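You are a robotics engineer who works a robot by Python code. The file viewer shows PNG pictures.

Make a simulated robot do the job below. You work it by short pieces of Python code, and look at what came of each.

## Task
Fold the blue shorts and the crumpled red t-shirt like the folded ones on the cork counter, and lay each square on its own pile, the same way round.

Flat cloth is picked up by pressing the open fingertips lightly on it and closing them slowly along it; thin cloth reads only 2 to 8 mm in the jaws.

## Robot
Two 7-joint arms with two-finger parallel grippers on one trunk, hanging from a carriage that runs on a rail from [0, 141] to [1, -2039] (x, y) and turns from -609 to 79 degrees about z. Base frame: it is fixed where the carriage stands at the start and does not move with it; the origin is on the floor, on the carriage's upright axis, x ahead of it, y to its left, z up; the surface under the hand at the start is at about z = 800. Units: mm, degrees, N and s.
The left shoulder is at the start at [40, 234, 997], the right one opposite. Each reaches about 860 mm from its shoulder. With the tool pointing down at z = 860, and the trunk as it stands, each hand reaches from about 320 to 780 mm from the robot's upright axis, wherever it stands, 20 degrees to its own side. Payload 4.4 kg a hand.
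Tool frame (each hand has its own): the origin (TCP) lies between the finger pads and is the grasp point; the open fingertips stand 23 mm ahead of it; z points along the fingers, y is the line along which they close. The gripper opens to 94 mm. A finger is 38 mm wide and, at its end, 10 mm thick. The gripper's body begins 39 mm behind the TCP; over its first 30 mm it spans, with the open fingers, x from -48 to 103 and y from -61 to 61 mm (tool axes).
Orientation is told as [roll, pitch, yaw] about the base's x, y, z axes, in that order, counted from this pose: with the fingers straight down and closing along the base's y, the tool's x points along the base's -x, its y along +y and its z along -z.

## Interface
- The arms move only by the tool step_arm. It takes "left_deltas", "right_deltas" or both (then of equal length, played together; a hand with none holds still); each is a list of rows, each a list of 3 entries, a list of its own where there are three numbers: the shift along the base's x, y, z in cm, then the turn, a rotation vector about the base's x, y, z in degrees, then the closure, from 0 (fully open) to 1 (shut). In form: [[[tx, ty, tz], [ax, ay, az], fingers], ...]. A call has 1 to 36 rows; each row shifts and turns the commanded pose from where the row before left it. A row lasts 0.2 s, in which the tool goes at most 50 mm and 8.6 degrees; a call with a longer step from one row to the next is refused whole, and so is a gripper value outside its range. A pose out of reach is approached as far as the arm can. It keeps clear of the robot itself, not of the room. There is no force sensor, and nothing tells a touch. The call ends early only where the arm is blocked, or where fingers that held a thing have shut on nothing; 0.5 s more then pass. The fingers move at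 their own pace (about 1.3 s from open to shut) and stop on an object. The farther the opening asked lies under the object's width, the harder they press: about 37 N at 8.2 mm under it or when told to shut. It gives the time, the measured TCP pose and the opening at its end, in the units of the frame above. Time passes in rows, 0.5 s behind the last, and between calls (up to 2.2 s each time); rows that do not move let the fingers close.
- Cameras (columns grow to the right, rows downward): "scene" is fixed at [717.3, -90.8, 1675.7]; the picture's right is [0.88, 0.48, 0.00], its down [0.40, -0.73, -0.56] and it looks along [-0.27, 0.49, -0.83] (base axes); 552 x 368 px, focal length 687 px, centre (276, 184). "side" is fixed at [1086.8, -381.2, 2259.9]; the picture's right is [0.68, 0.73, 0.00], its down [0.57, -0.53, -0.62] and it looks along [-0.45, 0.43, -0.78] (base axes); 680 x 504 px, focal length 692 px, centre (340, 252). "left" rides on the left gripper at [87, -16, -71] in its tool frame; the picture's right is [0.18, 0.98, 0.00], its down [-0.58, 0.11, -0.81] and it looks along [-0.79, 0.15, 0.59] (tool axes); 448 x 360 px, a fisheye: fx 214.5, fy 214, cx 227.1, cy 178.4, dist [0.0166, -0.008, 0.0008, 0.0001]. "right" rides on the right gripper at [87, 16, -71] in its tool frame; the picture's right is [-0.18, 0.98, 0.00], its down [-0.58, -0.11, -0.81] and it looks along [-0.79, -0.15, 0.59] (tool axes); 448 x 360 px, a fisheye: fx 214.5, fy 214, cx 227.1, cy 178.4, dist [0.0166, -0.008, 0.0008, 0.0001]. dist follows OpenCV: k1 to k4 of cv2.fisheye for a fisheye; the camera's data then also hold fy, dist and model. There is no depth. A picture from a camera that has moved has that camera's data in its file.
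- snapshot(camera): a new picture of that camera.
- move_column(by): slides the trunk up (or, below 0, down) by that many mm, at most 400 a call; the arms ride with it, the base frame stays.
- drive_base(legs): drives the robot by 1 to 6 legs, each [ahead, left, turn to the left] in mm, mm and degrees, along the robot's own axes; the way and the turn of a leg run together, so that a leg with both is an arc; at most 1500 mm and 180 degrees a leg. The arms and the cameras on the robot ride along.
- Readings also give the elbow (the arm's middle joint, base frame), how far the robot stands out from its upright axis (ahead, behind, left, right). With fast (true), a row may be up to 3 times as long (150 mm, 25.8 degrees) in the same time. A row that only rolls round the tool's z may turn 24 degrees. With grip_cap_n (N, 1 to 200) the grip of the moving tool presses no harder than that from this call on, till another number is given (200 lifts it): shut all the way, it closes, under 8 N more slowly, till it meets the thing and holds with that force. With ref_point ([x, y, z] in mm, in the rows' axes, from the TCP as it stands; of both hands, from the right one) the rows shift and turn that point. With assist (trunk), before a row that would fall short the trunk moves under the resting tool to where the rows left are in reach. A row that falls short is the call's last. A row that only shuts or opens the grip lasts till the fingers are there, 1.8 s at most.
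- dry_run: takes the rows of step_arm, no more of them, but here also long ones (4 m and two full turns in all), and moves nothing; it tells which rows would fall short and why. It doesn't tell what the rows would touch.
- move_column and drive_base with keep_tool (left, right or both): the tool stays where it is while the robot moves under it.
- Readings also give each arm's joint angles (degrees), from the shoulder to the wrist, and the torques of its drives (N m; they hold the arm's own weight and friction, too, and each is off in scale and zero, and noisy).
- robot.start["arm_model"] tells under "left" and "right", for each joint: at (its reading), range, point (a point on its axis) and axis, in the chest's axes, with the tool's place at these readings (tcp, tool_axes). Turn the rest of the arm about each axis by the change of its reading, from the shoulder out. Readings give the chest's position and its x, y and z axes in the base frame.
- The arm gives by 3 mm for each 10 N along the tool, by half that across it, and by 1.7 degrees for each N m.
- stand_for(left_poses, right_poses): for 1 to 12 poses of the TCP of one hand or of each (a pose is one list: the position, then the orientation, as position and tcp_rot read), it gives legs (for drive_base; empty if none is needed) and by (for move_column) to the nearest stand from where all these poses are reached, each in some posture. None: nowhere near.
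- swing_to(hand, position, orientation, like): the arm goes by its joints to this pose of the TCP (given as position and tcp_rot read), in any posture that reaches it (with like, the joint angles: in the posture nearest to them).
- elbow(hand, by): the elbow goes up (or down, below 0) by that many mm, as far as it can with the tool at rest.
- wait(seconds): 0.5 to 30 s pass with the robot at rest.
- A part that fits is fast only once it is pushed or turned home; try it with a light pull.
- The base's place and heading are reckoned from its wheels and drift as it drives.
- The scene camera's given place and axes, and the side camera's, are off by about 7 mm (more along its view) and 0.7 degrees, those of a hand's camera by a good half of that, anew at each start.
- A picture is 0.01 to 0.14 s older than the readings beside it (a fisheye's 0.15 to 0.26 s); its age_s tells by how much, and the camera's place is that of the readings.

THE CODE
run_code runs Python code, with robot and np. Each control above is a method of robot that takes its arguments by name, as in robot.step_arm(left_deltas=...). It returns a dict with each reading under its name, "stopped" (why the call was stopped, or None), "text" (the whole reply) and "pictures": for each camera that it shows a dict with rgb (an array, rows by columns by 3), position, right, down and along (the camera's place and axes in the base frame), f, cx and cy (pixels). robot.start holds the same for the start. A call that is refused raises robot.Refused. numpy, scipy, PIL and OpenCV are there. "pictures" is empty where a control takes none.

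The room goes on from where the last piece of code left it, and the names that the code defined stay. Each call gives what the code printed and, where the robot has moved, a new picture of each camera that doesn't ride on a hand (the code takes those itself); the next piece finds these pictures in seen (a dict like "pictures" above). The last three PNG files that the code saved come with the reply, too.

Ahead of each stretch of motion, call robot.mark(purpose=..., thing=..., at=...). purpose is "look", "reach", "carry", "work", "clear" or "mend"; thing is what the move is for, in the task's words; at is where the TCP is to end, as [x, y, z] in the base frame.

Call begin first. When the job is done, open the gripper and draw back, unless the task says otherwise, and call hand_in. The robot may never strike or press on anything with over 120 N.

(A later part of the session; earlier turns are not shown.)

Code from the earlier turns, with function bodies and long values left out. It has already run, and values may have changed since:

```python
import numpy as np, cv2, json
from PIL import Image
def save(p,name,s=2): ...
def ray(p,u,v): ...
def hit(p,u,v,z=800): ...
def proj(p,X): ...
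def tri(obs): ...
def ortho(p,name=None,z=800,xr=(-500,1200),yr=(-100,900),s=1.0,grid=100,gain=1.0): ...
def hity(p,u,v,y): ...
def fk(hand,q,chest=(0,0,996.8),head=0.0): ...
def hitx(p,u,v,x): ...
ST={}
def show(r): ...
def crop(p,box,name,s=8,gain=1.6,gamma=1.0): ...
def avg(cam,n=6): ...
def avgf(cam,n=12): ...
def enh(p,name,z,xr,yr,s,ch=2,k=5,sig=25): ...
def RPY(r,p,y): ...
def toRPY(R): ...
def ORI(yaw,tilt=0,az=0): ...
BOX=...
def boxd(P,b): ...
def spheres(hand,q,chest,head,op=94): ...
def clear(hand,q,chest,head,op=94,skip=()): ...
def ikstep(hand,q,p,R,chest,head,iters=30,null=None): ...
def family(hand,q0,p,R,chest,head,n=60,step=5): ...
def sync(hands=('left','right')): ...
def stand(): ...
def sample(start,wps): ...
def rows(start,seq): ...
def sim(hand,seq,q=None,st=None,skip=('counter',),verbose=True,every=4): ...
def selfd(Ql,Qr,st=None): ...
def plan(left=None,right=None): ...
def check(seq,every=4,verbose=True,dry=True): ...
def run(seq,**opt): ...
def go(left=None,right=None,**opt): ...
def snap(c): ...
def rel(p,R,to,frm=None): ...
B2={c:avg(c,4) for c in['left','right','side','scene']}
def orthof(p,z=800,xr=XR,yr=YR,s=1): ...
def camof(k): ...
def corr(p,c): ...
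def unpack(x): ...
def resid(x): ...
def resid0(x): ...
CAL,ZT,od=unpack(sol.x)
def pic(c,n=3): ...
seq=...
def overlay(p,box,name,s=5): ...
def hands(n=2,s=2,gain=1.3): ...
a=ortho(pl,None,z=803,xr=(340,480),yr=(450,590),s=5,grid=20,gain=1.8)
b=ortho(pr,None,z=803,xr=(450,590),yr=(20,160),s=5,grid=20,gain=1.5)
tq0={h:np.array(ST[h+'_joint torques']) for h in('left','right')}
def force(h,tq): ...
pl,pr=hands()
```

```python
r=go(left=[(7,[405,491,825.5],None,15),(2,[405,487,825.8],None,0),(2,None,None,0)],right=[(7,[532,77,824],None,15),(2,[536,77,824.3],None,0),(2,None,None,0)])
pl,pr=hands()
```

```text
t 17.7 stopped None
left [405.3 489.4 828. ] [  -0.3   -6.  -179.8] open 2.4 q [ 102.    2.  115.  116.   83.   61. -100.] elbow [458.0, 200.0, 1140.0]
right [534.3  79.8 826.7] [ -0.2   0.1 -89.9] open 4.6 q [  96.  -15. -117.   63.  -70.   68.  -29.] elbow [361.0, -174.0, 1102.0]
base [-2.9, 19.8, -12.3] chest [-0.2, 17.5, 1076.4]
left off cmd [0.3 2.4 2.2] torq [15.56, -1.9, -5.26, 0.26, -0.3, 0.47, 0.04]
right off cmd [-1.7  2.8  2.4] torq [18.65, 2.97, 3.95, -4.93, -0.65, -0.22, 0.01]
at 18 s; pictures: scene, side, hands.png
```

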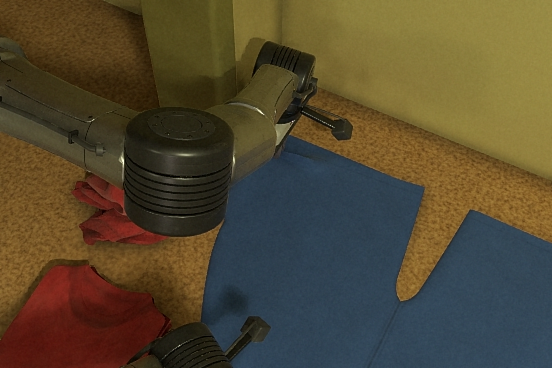

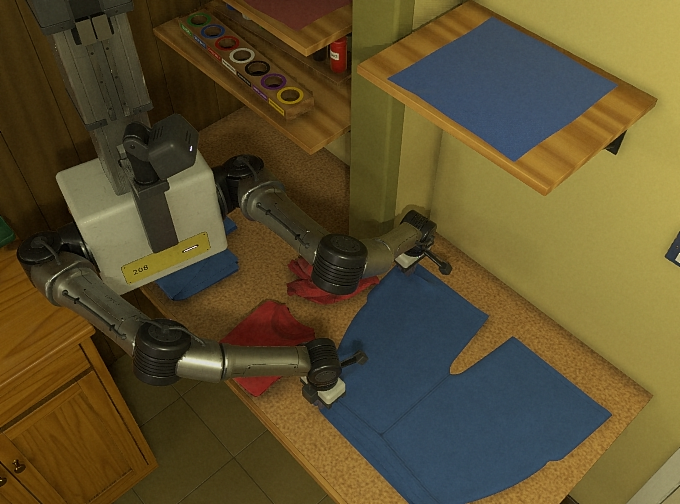

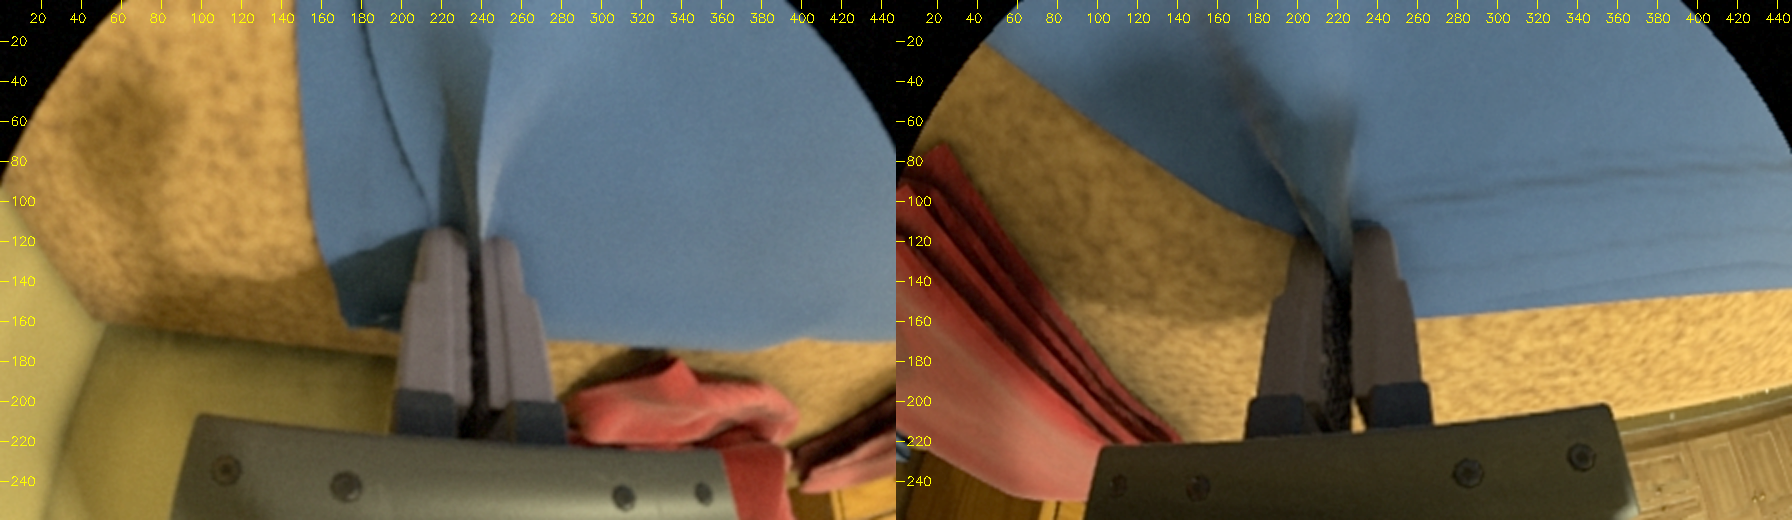

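```python
seq=plan(left=[(5,[420,487,880],None,0),(7,[412,480,1020],None,0),(6,[410,470,1120],None,0)],right=[(5,[535,75,870],None,0),(7,[480,65,965],None,0),(6,[420,55,1000],ORI(-90,10,-90),0)])
Q=check(seq,every=3)
```

```text
left 2 [415. 487. 854.] [104.   1. 112. 115.  80.  63. -97.] el [ 454.  193. 1156.] err 0 0 [(22, 'pillar', 'wrist'), (71, 'shelfL', 'sh')]
  left 5 [420. 487. 896.] [108.  -1. 108. 116.  74.  66. -95.] el [ 446.  184. 1180.] err 0 0 [(26, 'pillar', 'wrist'), (71, 'shelfL', 'sh')]
  left 8 [416. 484. 957.] [113.  -3. 102. 116.  67.  71. -93.] el [ 432.  171. 1215.] err 0 0 [(22, 'pillar', 'wrist'), (71, 'shelfL', 'sh')]
  left 11 [ 412.  480. 1020.] [117.  -6.  96. 115.  60.  76. -91.] el [ 415.  160. 1246.] err 0 0 [(18, 'pillar', 'wrist'), (71, 'shelfL', 'sh')]
  left 14 [ 411.  474. 1080.] [121.  -8.  91. 112.  54.  82. -89.] el [ 398.  150. 1272.] err 0 0 [(17, 'pillar', 'wrist'), (61, 'brk1', 'wrist')]
  left 17 [ 410.  470. 1120.] [124.  -9.  88. 109.  50.  86. -87.] el [ 386.  145. 1287.] err 0 0 [(16, 'pillar', 'wrist'), (21, 'brk1', 'wrist')]
left worst ((14, 'pillar', 'wrist'), 0)
  right 2 [536.  76. 848.] [  99.  -14. -116.   65.  -70.   69.  -29.] el [ 360. -179. 1116.] err 0 0 [(72, 'redpile', 'body'), (142, 'cab', 'sh')]
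  right 5 [533.  74. 882.] [ 102.  -13. -114.   67.  -68.   71.  -29.] el [ 358. -186. 1138.] err 0 0 [(99, 'redpile', 'body'), (142, 'cab', 'sh')]
  right 8 [510.  70. 928.] [ 107.  -10. -111.   74.  -66.   73.  -25.] el [ 351. -203. 1174.] err 0 0 [(135, 'redpile', 'body'), (142, 'cab', 'sh')]
  right 11 [480.  65. 965.] [ 112.   -7. -108.   82.  -64.   74.  -21.] el [ 341. -221. 1206.] err 0 0 [(142, 'cab', 'sh'), (169, 'redpile', 'body')]
  right 14 [445.  59. 987.] [ 115.   -2. -106.   92.  -64.   70.  -16.] el [ 333. -253. 1224.] err 0 0 [(142, 'cab', 'sh'), (191, 'redpile', 'body')]
  right 17 [ 420.   55. 1000.] [ 115.    2. -103.   99.  -64.   65.  -13.] el [ 326. -278. 1231.] err 0 0 [(142, 'cab', 'sh'), (201, 'redpile', 'bodyb')]
right worst ((58, 'redpile', 'body'), 0)
arm-arm (28, 11, 'elbow', 'wrist')
left_deltas 18 max step 22.2 0.0
right_deltas 18 max step 18.3 1.7
every row is in reach
at 18 s; pictures: scene, side
```

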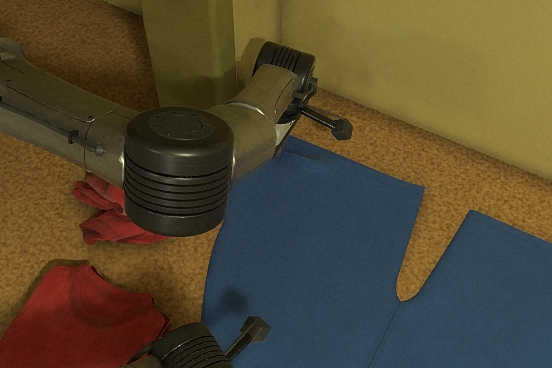

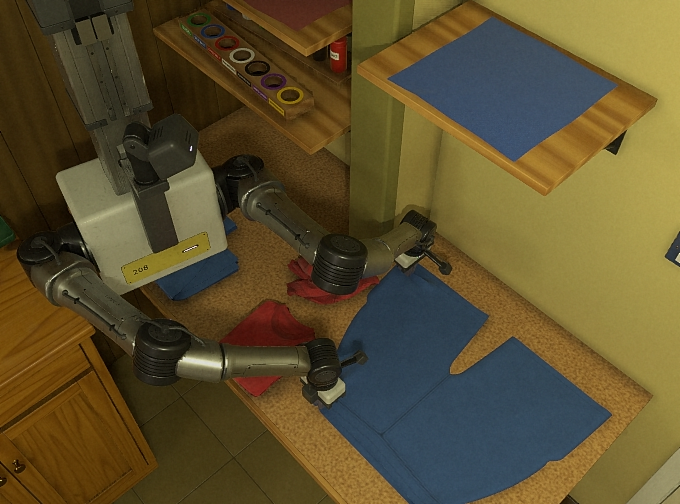

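```python
BOX['brk1']=([370,560,1350],[400,660,1480]);BOX['brk1b']=([370,440,1410],[400,660,1480]);BOX['brk2']=([730,560,1350],[760,660,1480]);BOX['brk2b']=([730,440,1410],[760,660,1480])
seq=plan(left=[(5,[420,483,885],None,0),(7,[412,474,1015],None,0),(5,[410,468,1100],None,0)],right=[(5,[532,76,865],ORI(-90,8,-90),0),(7,[490,70,935],ORI(-90,22,-90),0),(5,[455,66,990],ORI(-90,25,-90),0)])
print([round(np.linalg.norm(a[0]-b[0])) for a,b in zip(seq['left'],seq['right'])])
Q=check(seq,verbose=False)
robot.mark(purpose='work',thing='the blue shorts',at=[410,468,1100])
r=run(seq)
pl,pr=hands()
def fixed(z=803,xr=(300,1060),yr=(-80,660),s=1.15,n=3,gain=1.6):
    global ps,pc
    ps,pc=pic('side',n),pic('scene',n)
    a=ortho(ps,None,z,xr,yr,s,50,gain);b=ortho(pc,None,z,xr,yr,s,50,gain);Image.fromarray(np.hstack([a,b])).save('o1.png')
fixed();crop(ps,(230,130,660,504),'c1.png',s=3,gain=1.7)
```

```text
[429, 427, 425, 424, 423, 422, 421, 420, 420, 419, 419, 419, 419, 419, 419, 419, 419]
left worst ((14, 'pillar', 'wrist'), 0)
right worst ((57, 'redpile', 'body'), 0)
arm-arm (73, 3, 'elbow', 'wrist')
left_deltas 17 max step 21.2 0.0
right_deltas 17 max step 16.1 2.0
every row is in reach
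t 21.6 stopped None
left [ 410.   468.3 1100.4] [-1.000e-01 -6.200e+00 -1.799e+02] open 2.4 q [122.  -9.  89. 111.  52.  84. -88.] elbow [393.0, 143.0, 1277.0]
right [455.2  66.5 990.2] [  0.1  24.9 -90. ] open 4.6 q [ 108.    6. -101.   95.  -65.   56.  -19.] elbow [338.0, -303.0, 1187.0]
base [-2.9, 19.8, -12.3] chest [-0.1, 16.7, 1076.2]
left off cmd [-0.   0.3  0.4] torq [14.68, -2.92, -7.47, -4.37, -0.18, -0.04, 0.07]
right off cmd [0.2 0.5 0.2] torq [19.02, 1.98, 8.28, -2.81, 0.19, -0.44, 0.02]
at 23 s; pictures: scene, side, hands.png, o1.png, c1.png
```

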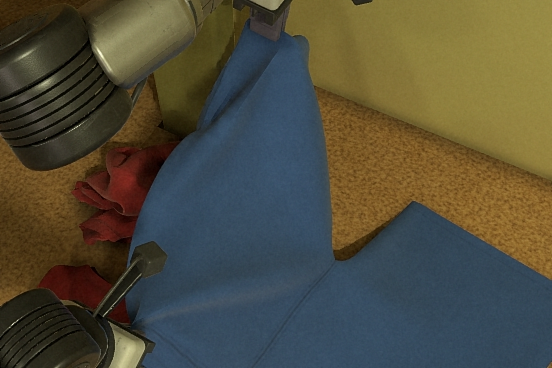

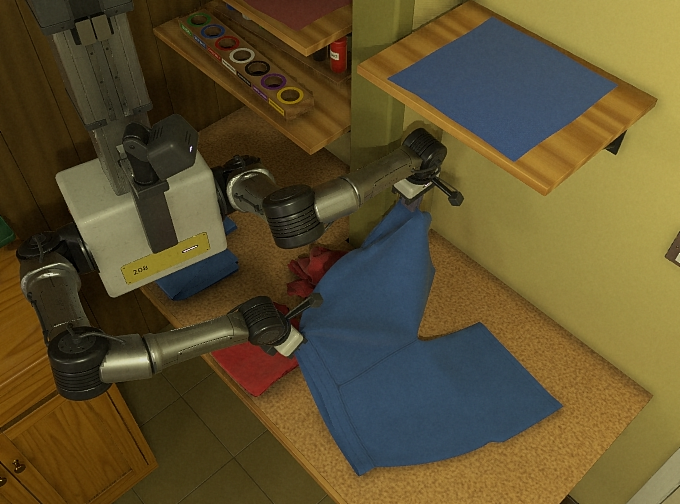

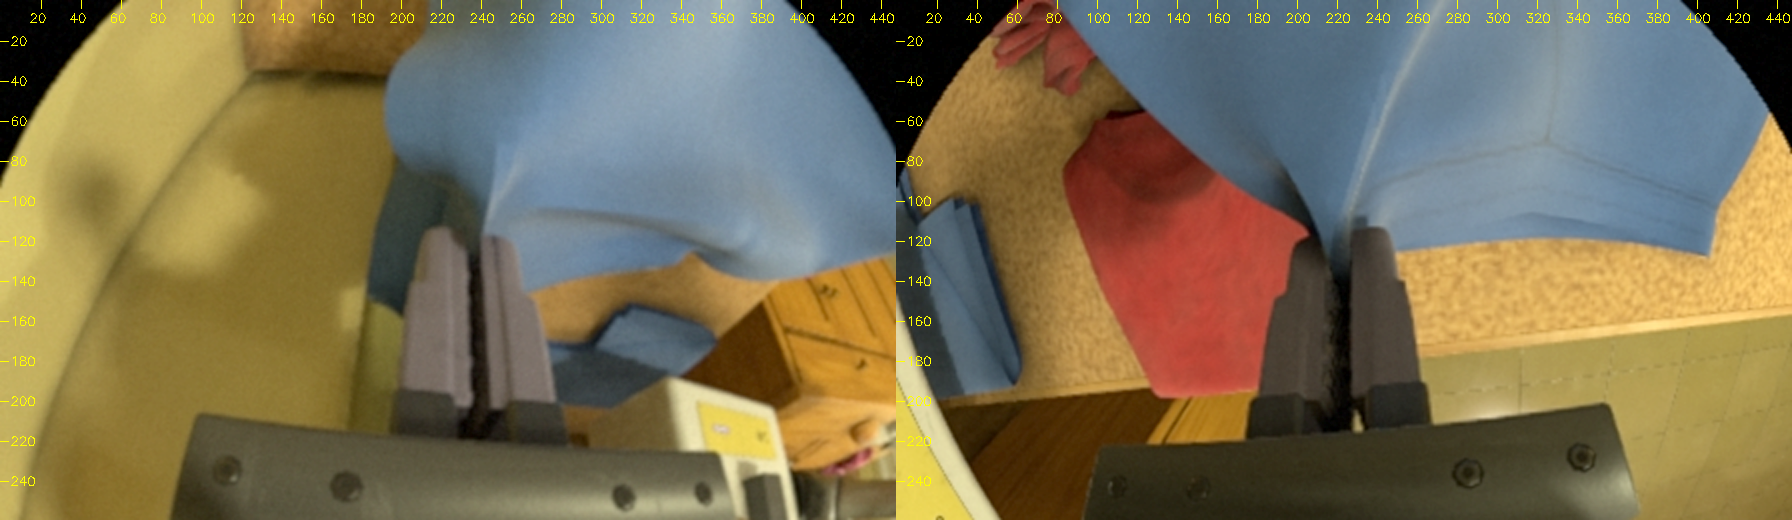

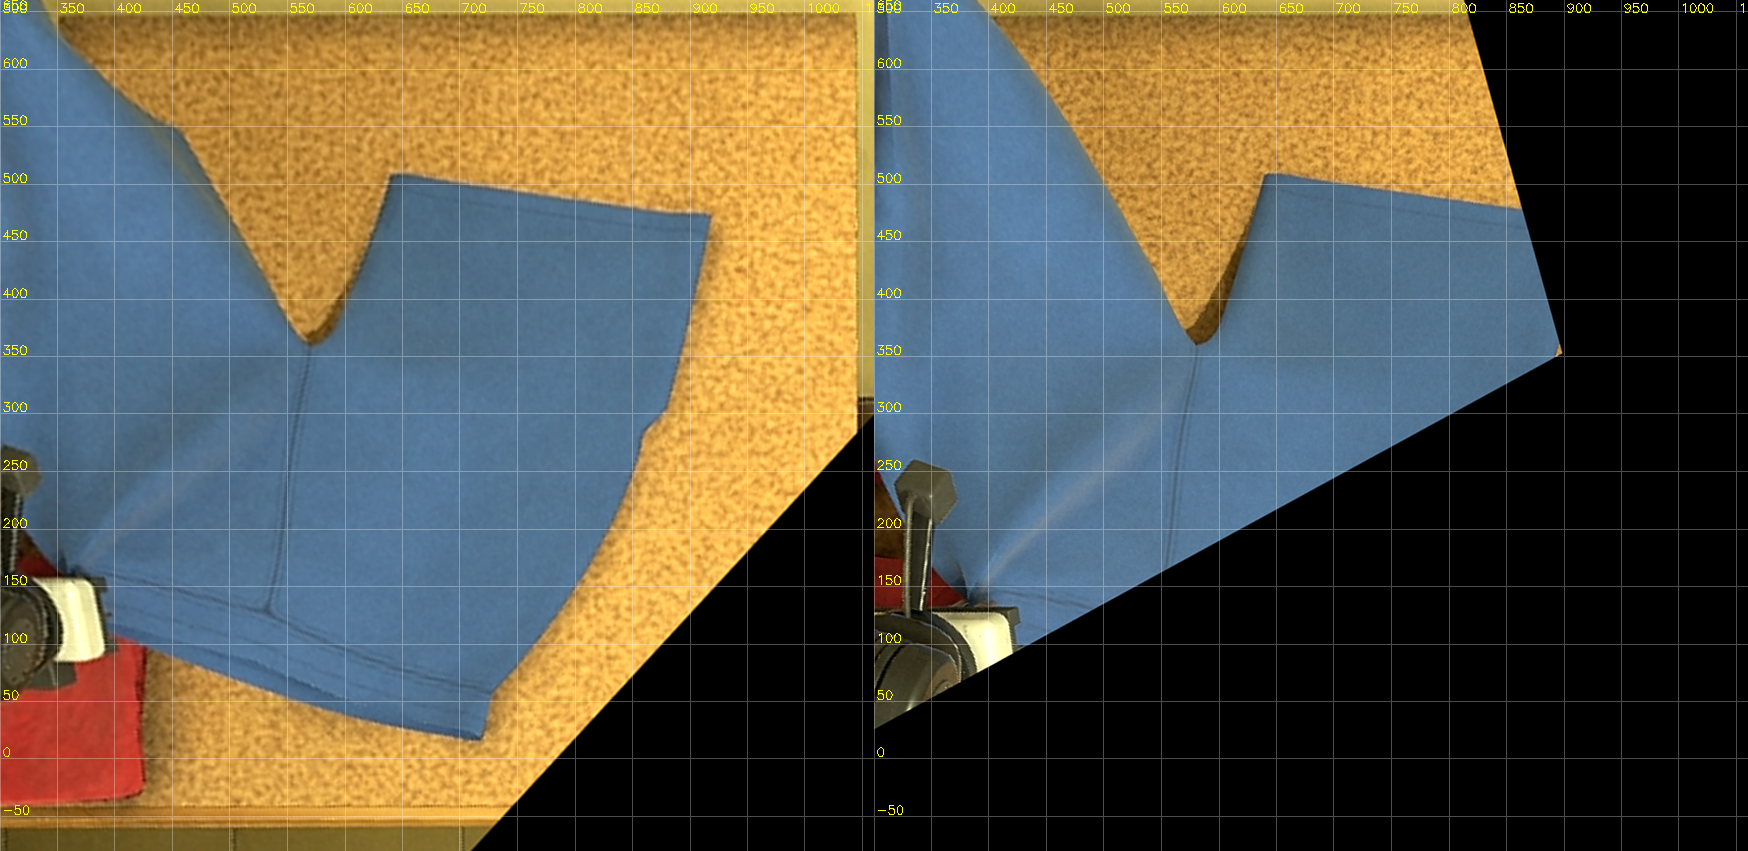

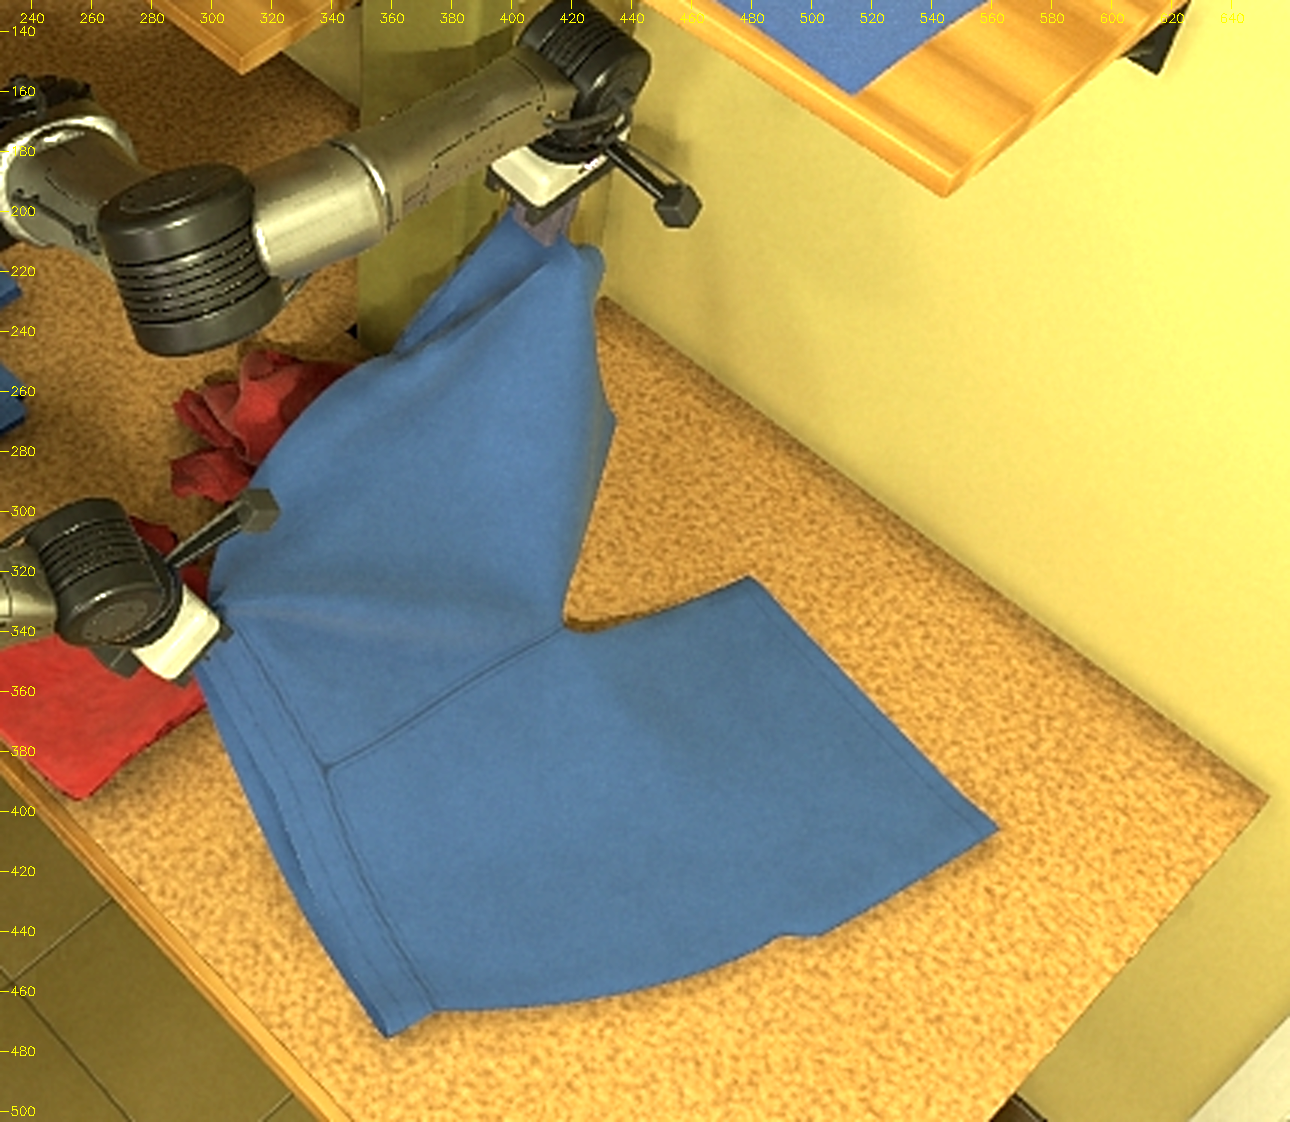

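```python
seq=plan(left=[(7,[410,462,1170],None,0)],right=[(7,[465,80,1012],None,0)])
print([round(np.linalg.norm(a[0]-b[0])) for a,b in zip(seq['left'],seq['right'])])
Q=check(seq,verbose=False,dry=False)
robot.mark(purpose='work',thing='the blue shorts',at=[410,462,1170])
r=run(seq)
pl,pr=hands()
fixed();crop(ps,(230,130,660,504),'c1.png',s=3,gain=1.7)
```

```text
[419, 418, 417, 417, 417, 417, 417]
left worst ((16, 'pillar', 'wrist'), 0)
right worst ((142, 'cab', 'sh'), 0)
arm-arm (77, 2, 'elbow', 'wrist')
left_deltas 7 max step 13.1 0.0
right_deltas 7 max step 5.2 0.0
t 24.4 stopped None
left [ 410.1  461.7 1170. ] [-1.000e-01 -6.200e+00 -1.799e+02] open 2.4 q [127. -10.  85. 104.  45.  92. -84.] elbow [371.0, 140.0, 1305.0]
right [ 465.1   80.7 1012.2] [  0.   24.9 -90. ] open 4.6 q [109.   3. -99.  91. -63.  59. -20.] elbow [340.0, -288.0, 1193.1]
base [-2.9, 19.8, -12.3] chest [-0.0, 16.6, 1076.2]
left off cmd [ 0.1 -0.3  0. ] torq [14.73, -2.57, -7.41, -4.97, -0.24, -0.04, 0.05]
right off cmd [0.1 0.7 0.2] torq [19.43, 2.66, 8.33, -3.51, 0.27, -0.36, 0.05]
at 26 s; pictures: scene, side, hands.png, o1.png, c1.png
```

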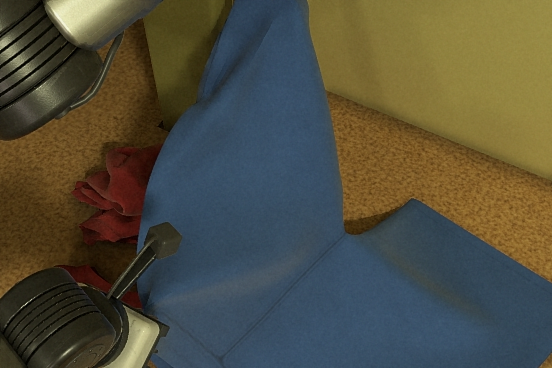

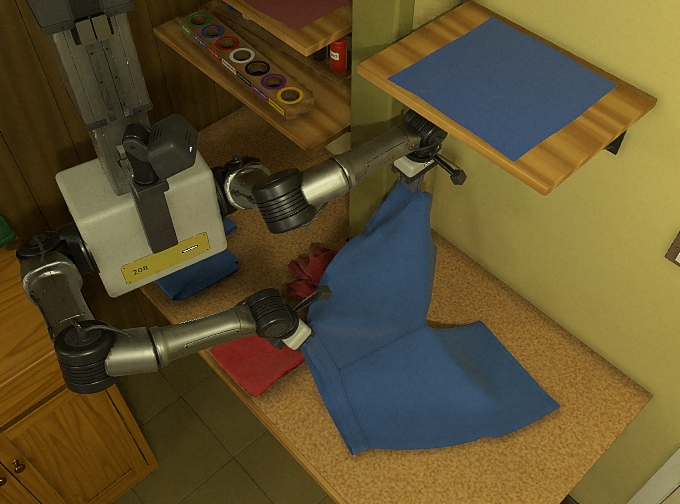

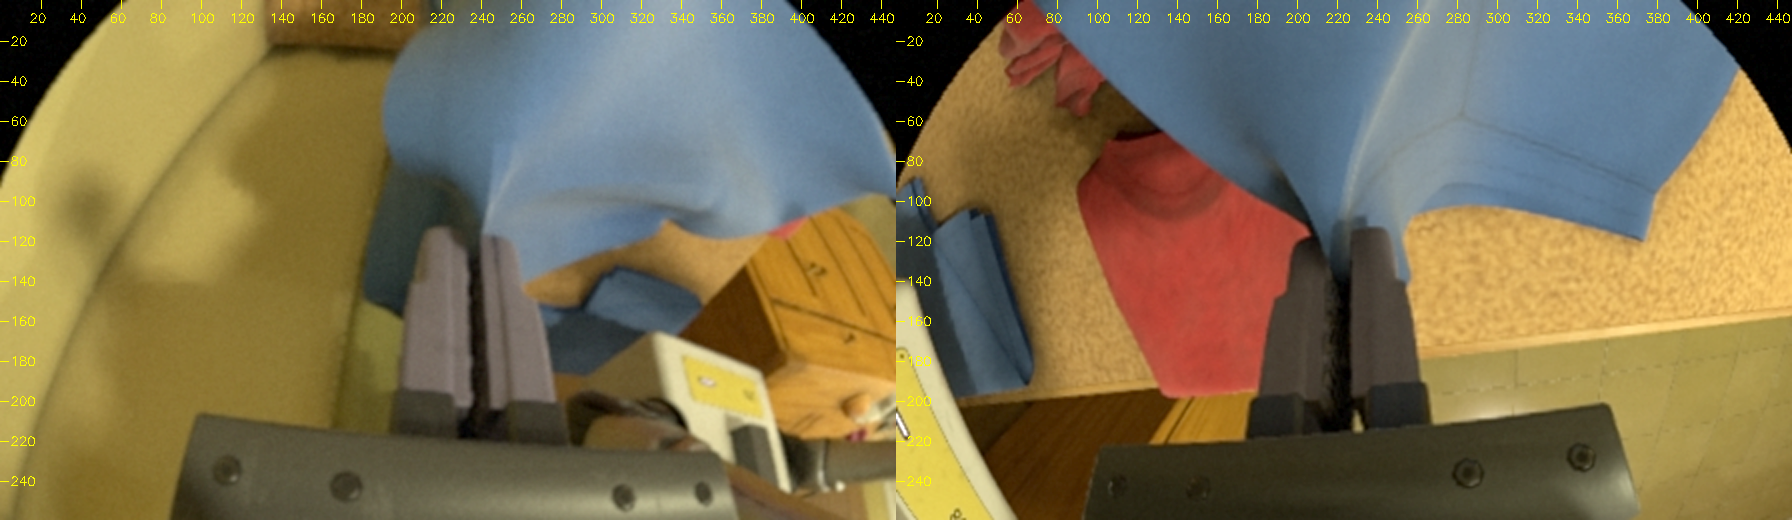

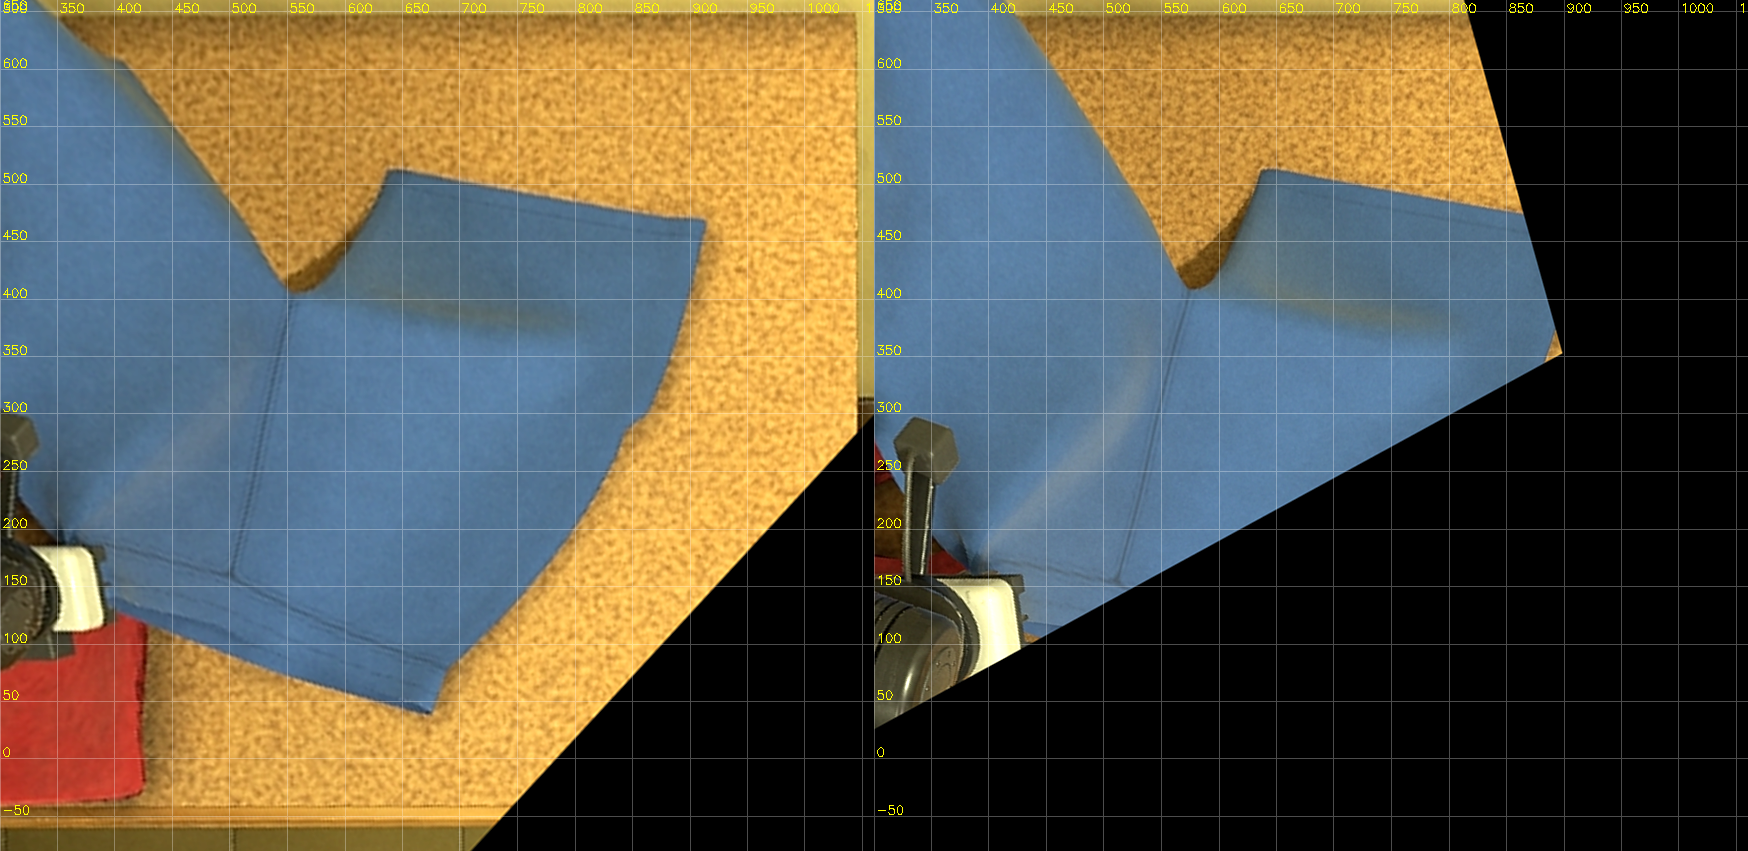

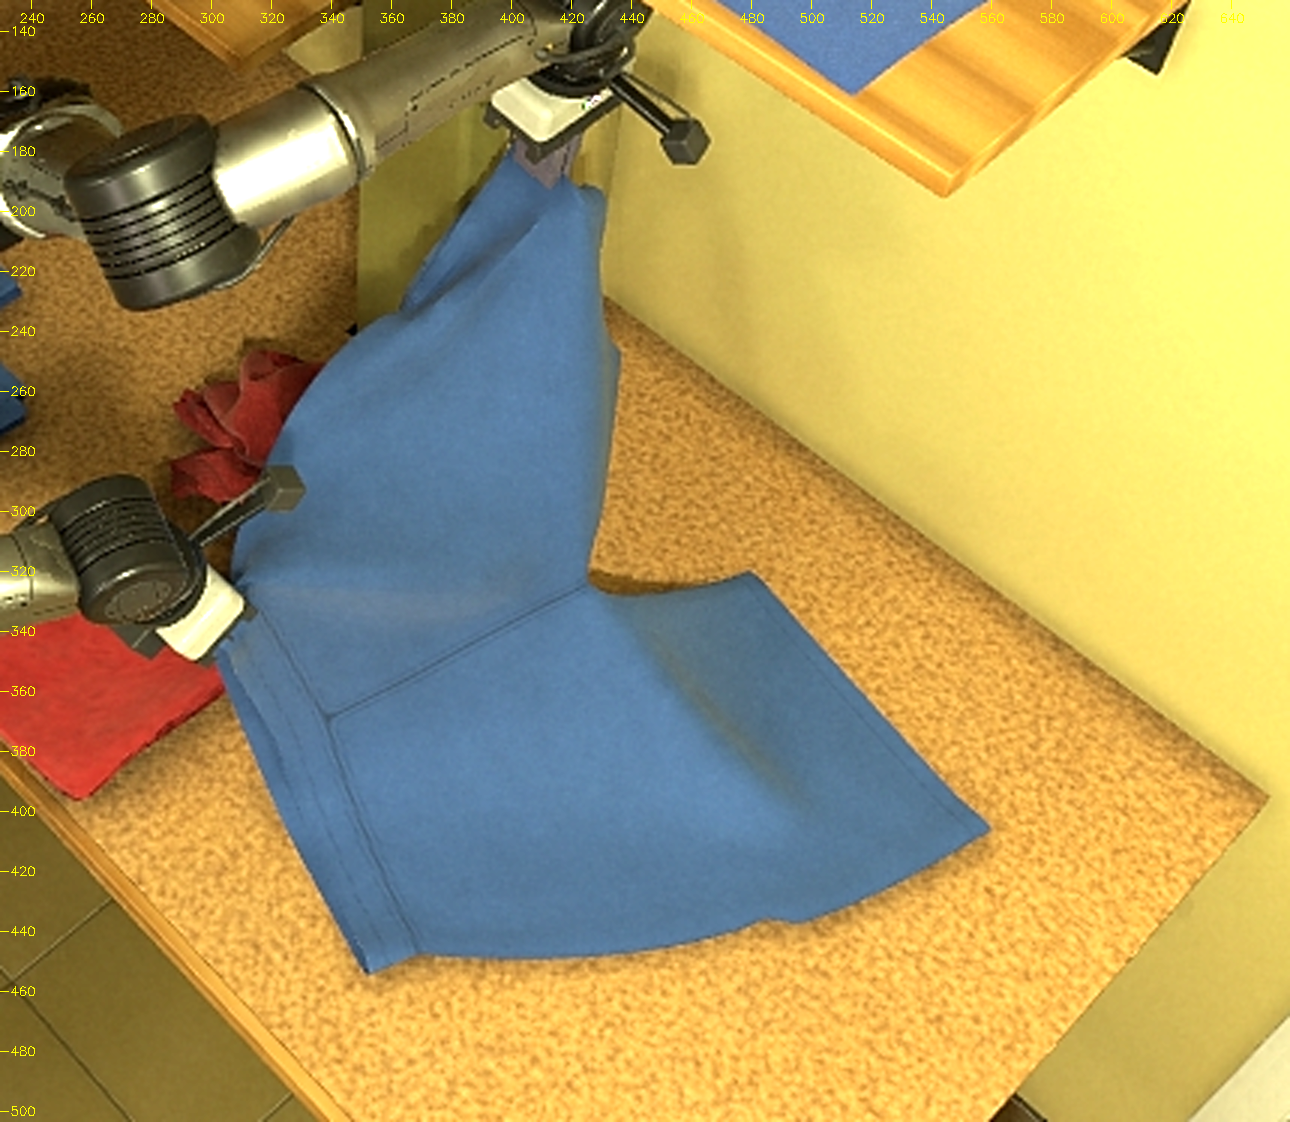

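```python
print('crotch',tri([(ps,425,324.5),(pc,345,233)]),'waist mid',tri([(ps,339,369),(pc,223,362)]))
seq=plan(left=[(7,[408,365,1135],None,0),(6,[325,350,1085],None,0)],right=[(7,[462,45,1000],None,0),(6,[450,35,985],None,0)])
print([round(np.linalg.norm(a[0]-b[0])) for a,b in zip(seq['left'],seq['right'])])
Q=check(seq,every=2)
```

```text
crotch (array([589.9, 350.3, 900.8]), [0.6, 0.6]) waist mid (array([536.9, 127.6, 892.5]), [0.2, 0.2])
[410, 401, 389, 377, 366, 357, 351, 349, 348, 348, 350, 352, 353]
  left 1 [ 410.  437. 1163.] [127. -14.  85. 108.  46.  92. -84.] el [ 367.  117. 1299.] err 0 0 [(17, 'pillar', 'wrist'), (38, 'brk1b', 'wrist')]
  left 3 [ 409.  402. 1153.] [125. -19.  86. 112.  47.  92. -83.] el [ 358.   83. 1289.] err 0 0 [(30, 'pillar', 'wrist'), (54, 'brk1b', 'wrist')]
  left 5 [ 409.  373. 1141.] [107. -20.  67. 116.  56. 107. -93.] el [ 403.   65. 1193.] err 0 0 [(45, 'pillar', 'body'), (72, 'shelfL', 'sh')]
  left 7 [ 402.  361. 1127.] [103. -21.  65. 119.  57. 108. -95.] el [ 405.   56. 1171.] err 0 0 [(45, 'pillar', 'body'), (72, 'shelfL', 'sh')]
  left 9 [ 369.  355. 1107.] [  98.  -21.   60.  127.   57.  109. -103.] el [ 412.   55. 1140.] err 0 0 [(26, 'pillar', 'body'), (72, 'shelfL', 'sh')]
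  left 11 [ 333.  351. 1089.] [  97.  -22.   60.  134.   55.  106. -108.] el [ 409.   50. 1137.] err 0 0 [(21, 'pillar', 'body'), (63, 'shelfL', 'wrist')]
  left 12 [ 325.  350. 1085.] [  97.  -22.   60.  136.   55.  105. -109.] el [ 409.   49. 1137.] err 0 0 [(22, 'pillar', 'body'), (55, 'shelfL', 'wrist')]
left worst ((16, 'pillar', 'wrist'), 0)
  right 1 [ 464.   72. 1010.] [109.   5. -99.  92. -63.  58. -21.] el [ 338. -297. 1192.] err 0 0 [(142, 'cab', 'sh'), (201, 'redpile', 'bodyb')]
  right 3 [ 464.   59. 1006.] [ 108.    6. -100.   94.  -63.   58.  -21.] el [ 336. -308. 1190.] err 0 0 [(142, 'cab', 'sh'), (197, 'redpile', 'bodyb')]
  right 5 [ 463.   48. 1002.] [ 108.    8. -100.   95.  -64.   58.  -21.] el [ 334. -318. 1188.] err 0 0 [(142, 'cab', 'sh'), (193, 'redpile', 'bodyb')]
  right 7 [461.  43. 998.] [ 108.    9. -100.   96.  -64.   57.  -21.] el [ 333. -324. 1187.] err 0 0 [(142, 'cab', 'sh'), (188, 'redpile', 'bodyb')]
  right 9 [456.  38. 991.] [ 108.   10. -101.   98.  -65.   56.  -20.] el [ 332. -329. 1185.] err 0 0 [(142, 'cab', 'sh'), (181, 'redpile', 'bodyb')]
  right 11 [451.  36. 986.] [ 108.   10. -101.   99.  -65.   56.  -20.] el [ 331. -333. 1184.] err 0 0 [(142, 'cab', 'sh'), (176, 'redpile', 'bodyb')]
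  right 12 [450.  35. 985.] [ 108.   10. -102.  100.  -66.   55.  -20.] el [ 331. -333. 1184.] err 0 0 [(142, 'cab', 'sh'), (174, 'redpile', 'bodyb')]
right worst ((142, 'cab', 'sh'), 0)
arm-arm (-27, 12, 'elbow', 'cam')
left_deltas 13 max step 21.8 0.0
right_deltas 13 max step 6.5 0.0
every row is in reach
at 26 s; pictures: scene, side
```

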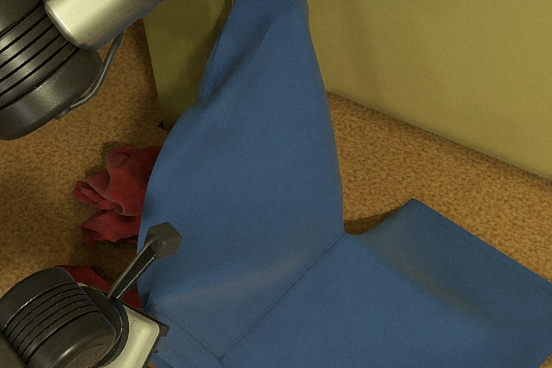

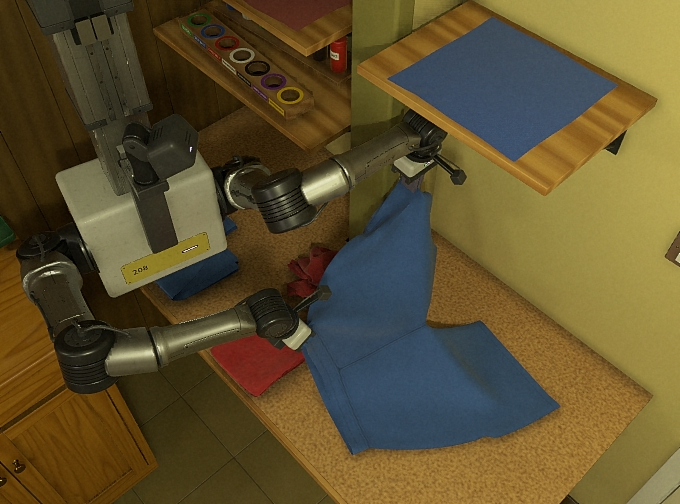

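```python
seq=plan(left=[(5,[445,445,1125],ORI(-165,4,0),0),(6,[500,435,1085],ORI(-135),0)],right=[(5,[455,48,995],None,0),(6,[468,32,970],ORI(-95,18,-90),0)])
print([round(np.linalg.norm(a[0]-b[0])) for a,b in zip(seq['left'],seq['right'])])
Q=check(seq,every=3)
```

```text
[417, 417, 417, 418, 418, 418, 418, 419, 419, 420, 420]
  left 2 [ 429.  452. 1144.] [123. -11.  85. 106.  51.  91. -75.] el [ 384.  131. 1283.] err 0 0 [(31, 'pillar', 'wrist'), (59, 'brk1b', 'wrist')]
  left 5 [ 454.  443. 1117.] [119. -12.  86. 106.  57.  92. -63.] el [ 398.  123. 1257.] err 0 0 [(53, 'pillar', 'wrist'), (72, 'shelfL', 'sh')]
  left 8 [ 487.  437. 1093.] [114. -11.  87. 104.  64.  92. -46.] el [ 412.  121. 1230.] err 0 0 [(72, 'shelfL', 'sh'), (81, 'pillar', 'wrist')]
  left 10 [ 500.  435. 1085.] [112. -11.  86. 103.  67.  93. -35.] el [ 417.  120. 1219.] err 0 0 [(72, 'shelfL', 'sh'), (90, 'pillar', 'wrist')]
left worst ((20, 'pillar', 'wrist'), 0)
  right 2 [ 458.   60. 1003.] [ 109.    6. -100.   95.  -64.   57.  -20.] el [ 336. -309. 1191.] err 0 0 [(142, 'cab', 'sh'), (193, 'redpile', 'bodyb')]
  right 5 [456.  44. 991.] [ 108.    8. -101.   97.  -65.   57.  -19.] el [ 333. -320. 1189.] err 0 0 [(142, 'cab', 'sh'), (182, 'redpile', 'bodyb')]
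  right 8 [464.  35. 976.] [ 108.    7. -104.   96.  -65.   58.  -18.] el [ 335. -316. 1188.] err 0 0 [(142, 'cab', 'sh'), (171, 'redpile', 'bodyb')]
  right 10 [468.  32. 970.] [ 109.    7. -105.   94.  -65.   60.  -17.] el [ 336. -310. 1190.] err 0 0 [(142, 'cab', 'sh'), (168, 'redpile', 'bodyb')]
right worst ((142, 'cab', 'sh'), 0)
arm-arm (45, 10, 'elbow', 'wrist')
left_deltas 11 max step 14.1 5.0
right_deltas 11 max step 9.1 1.4
every row is in reach
at 26 s; pictures: scene, side
```

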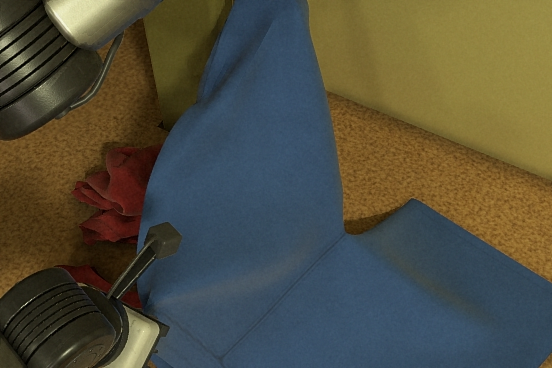

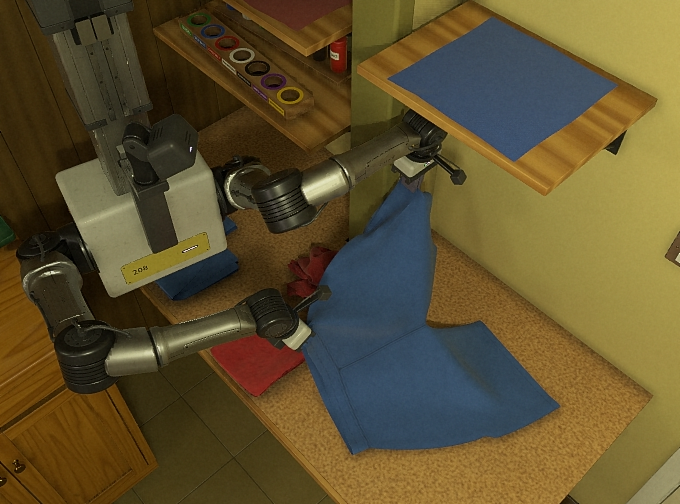

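```python
robot.mark(purpose='work',thing='the blue shorts',at=[500,435,1085])
r=run(seq)
pl,pr=hands()
fixed();crop(ps,(230,130,660,504),'c1.png',s=3,gain=1.7)
```

```text
t 28.6 stopped None
left [ 500.   434.6 1084.9] [ 0.00e+00  1.00e-01 -1.35e+02] open 2.4 q [112. -12.  86. 103.  67.  93. -35.] elbow [417.0, 119.0, 1217.0]
right [467.8  31.9 970.3] [ -1.8  18.1 -95.3] open 4.6 q [ 108.    7. -104.   94.  -65.   60.  -16.] elbow [336.0, -311.0, 1187.0]
base [-2.9, 19.8, -12.3] chest [-0.3, 16.4, 1076.2]
left off cmd [ 0.  -0.4 -0.1] torq [18.13, -0.78, -8.82, -2.97, -0.13, -0.15, 0.13]
right off cmd [-0.2 -0.1  0.3] torq [19.1, 3.1, 7.62, -3.26, 0.12, -0.07, 0.06]
at 29 s; pictures: scene, side, hands.png, o1.png, c1.png
```

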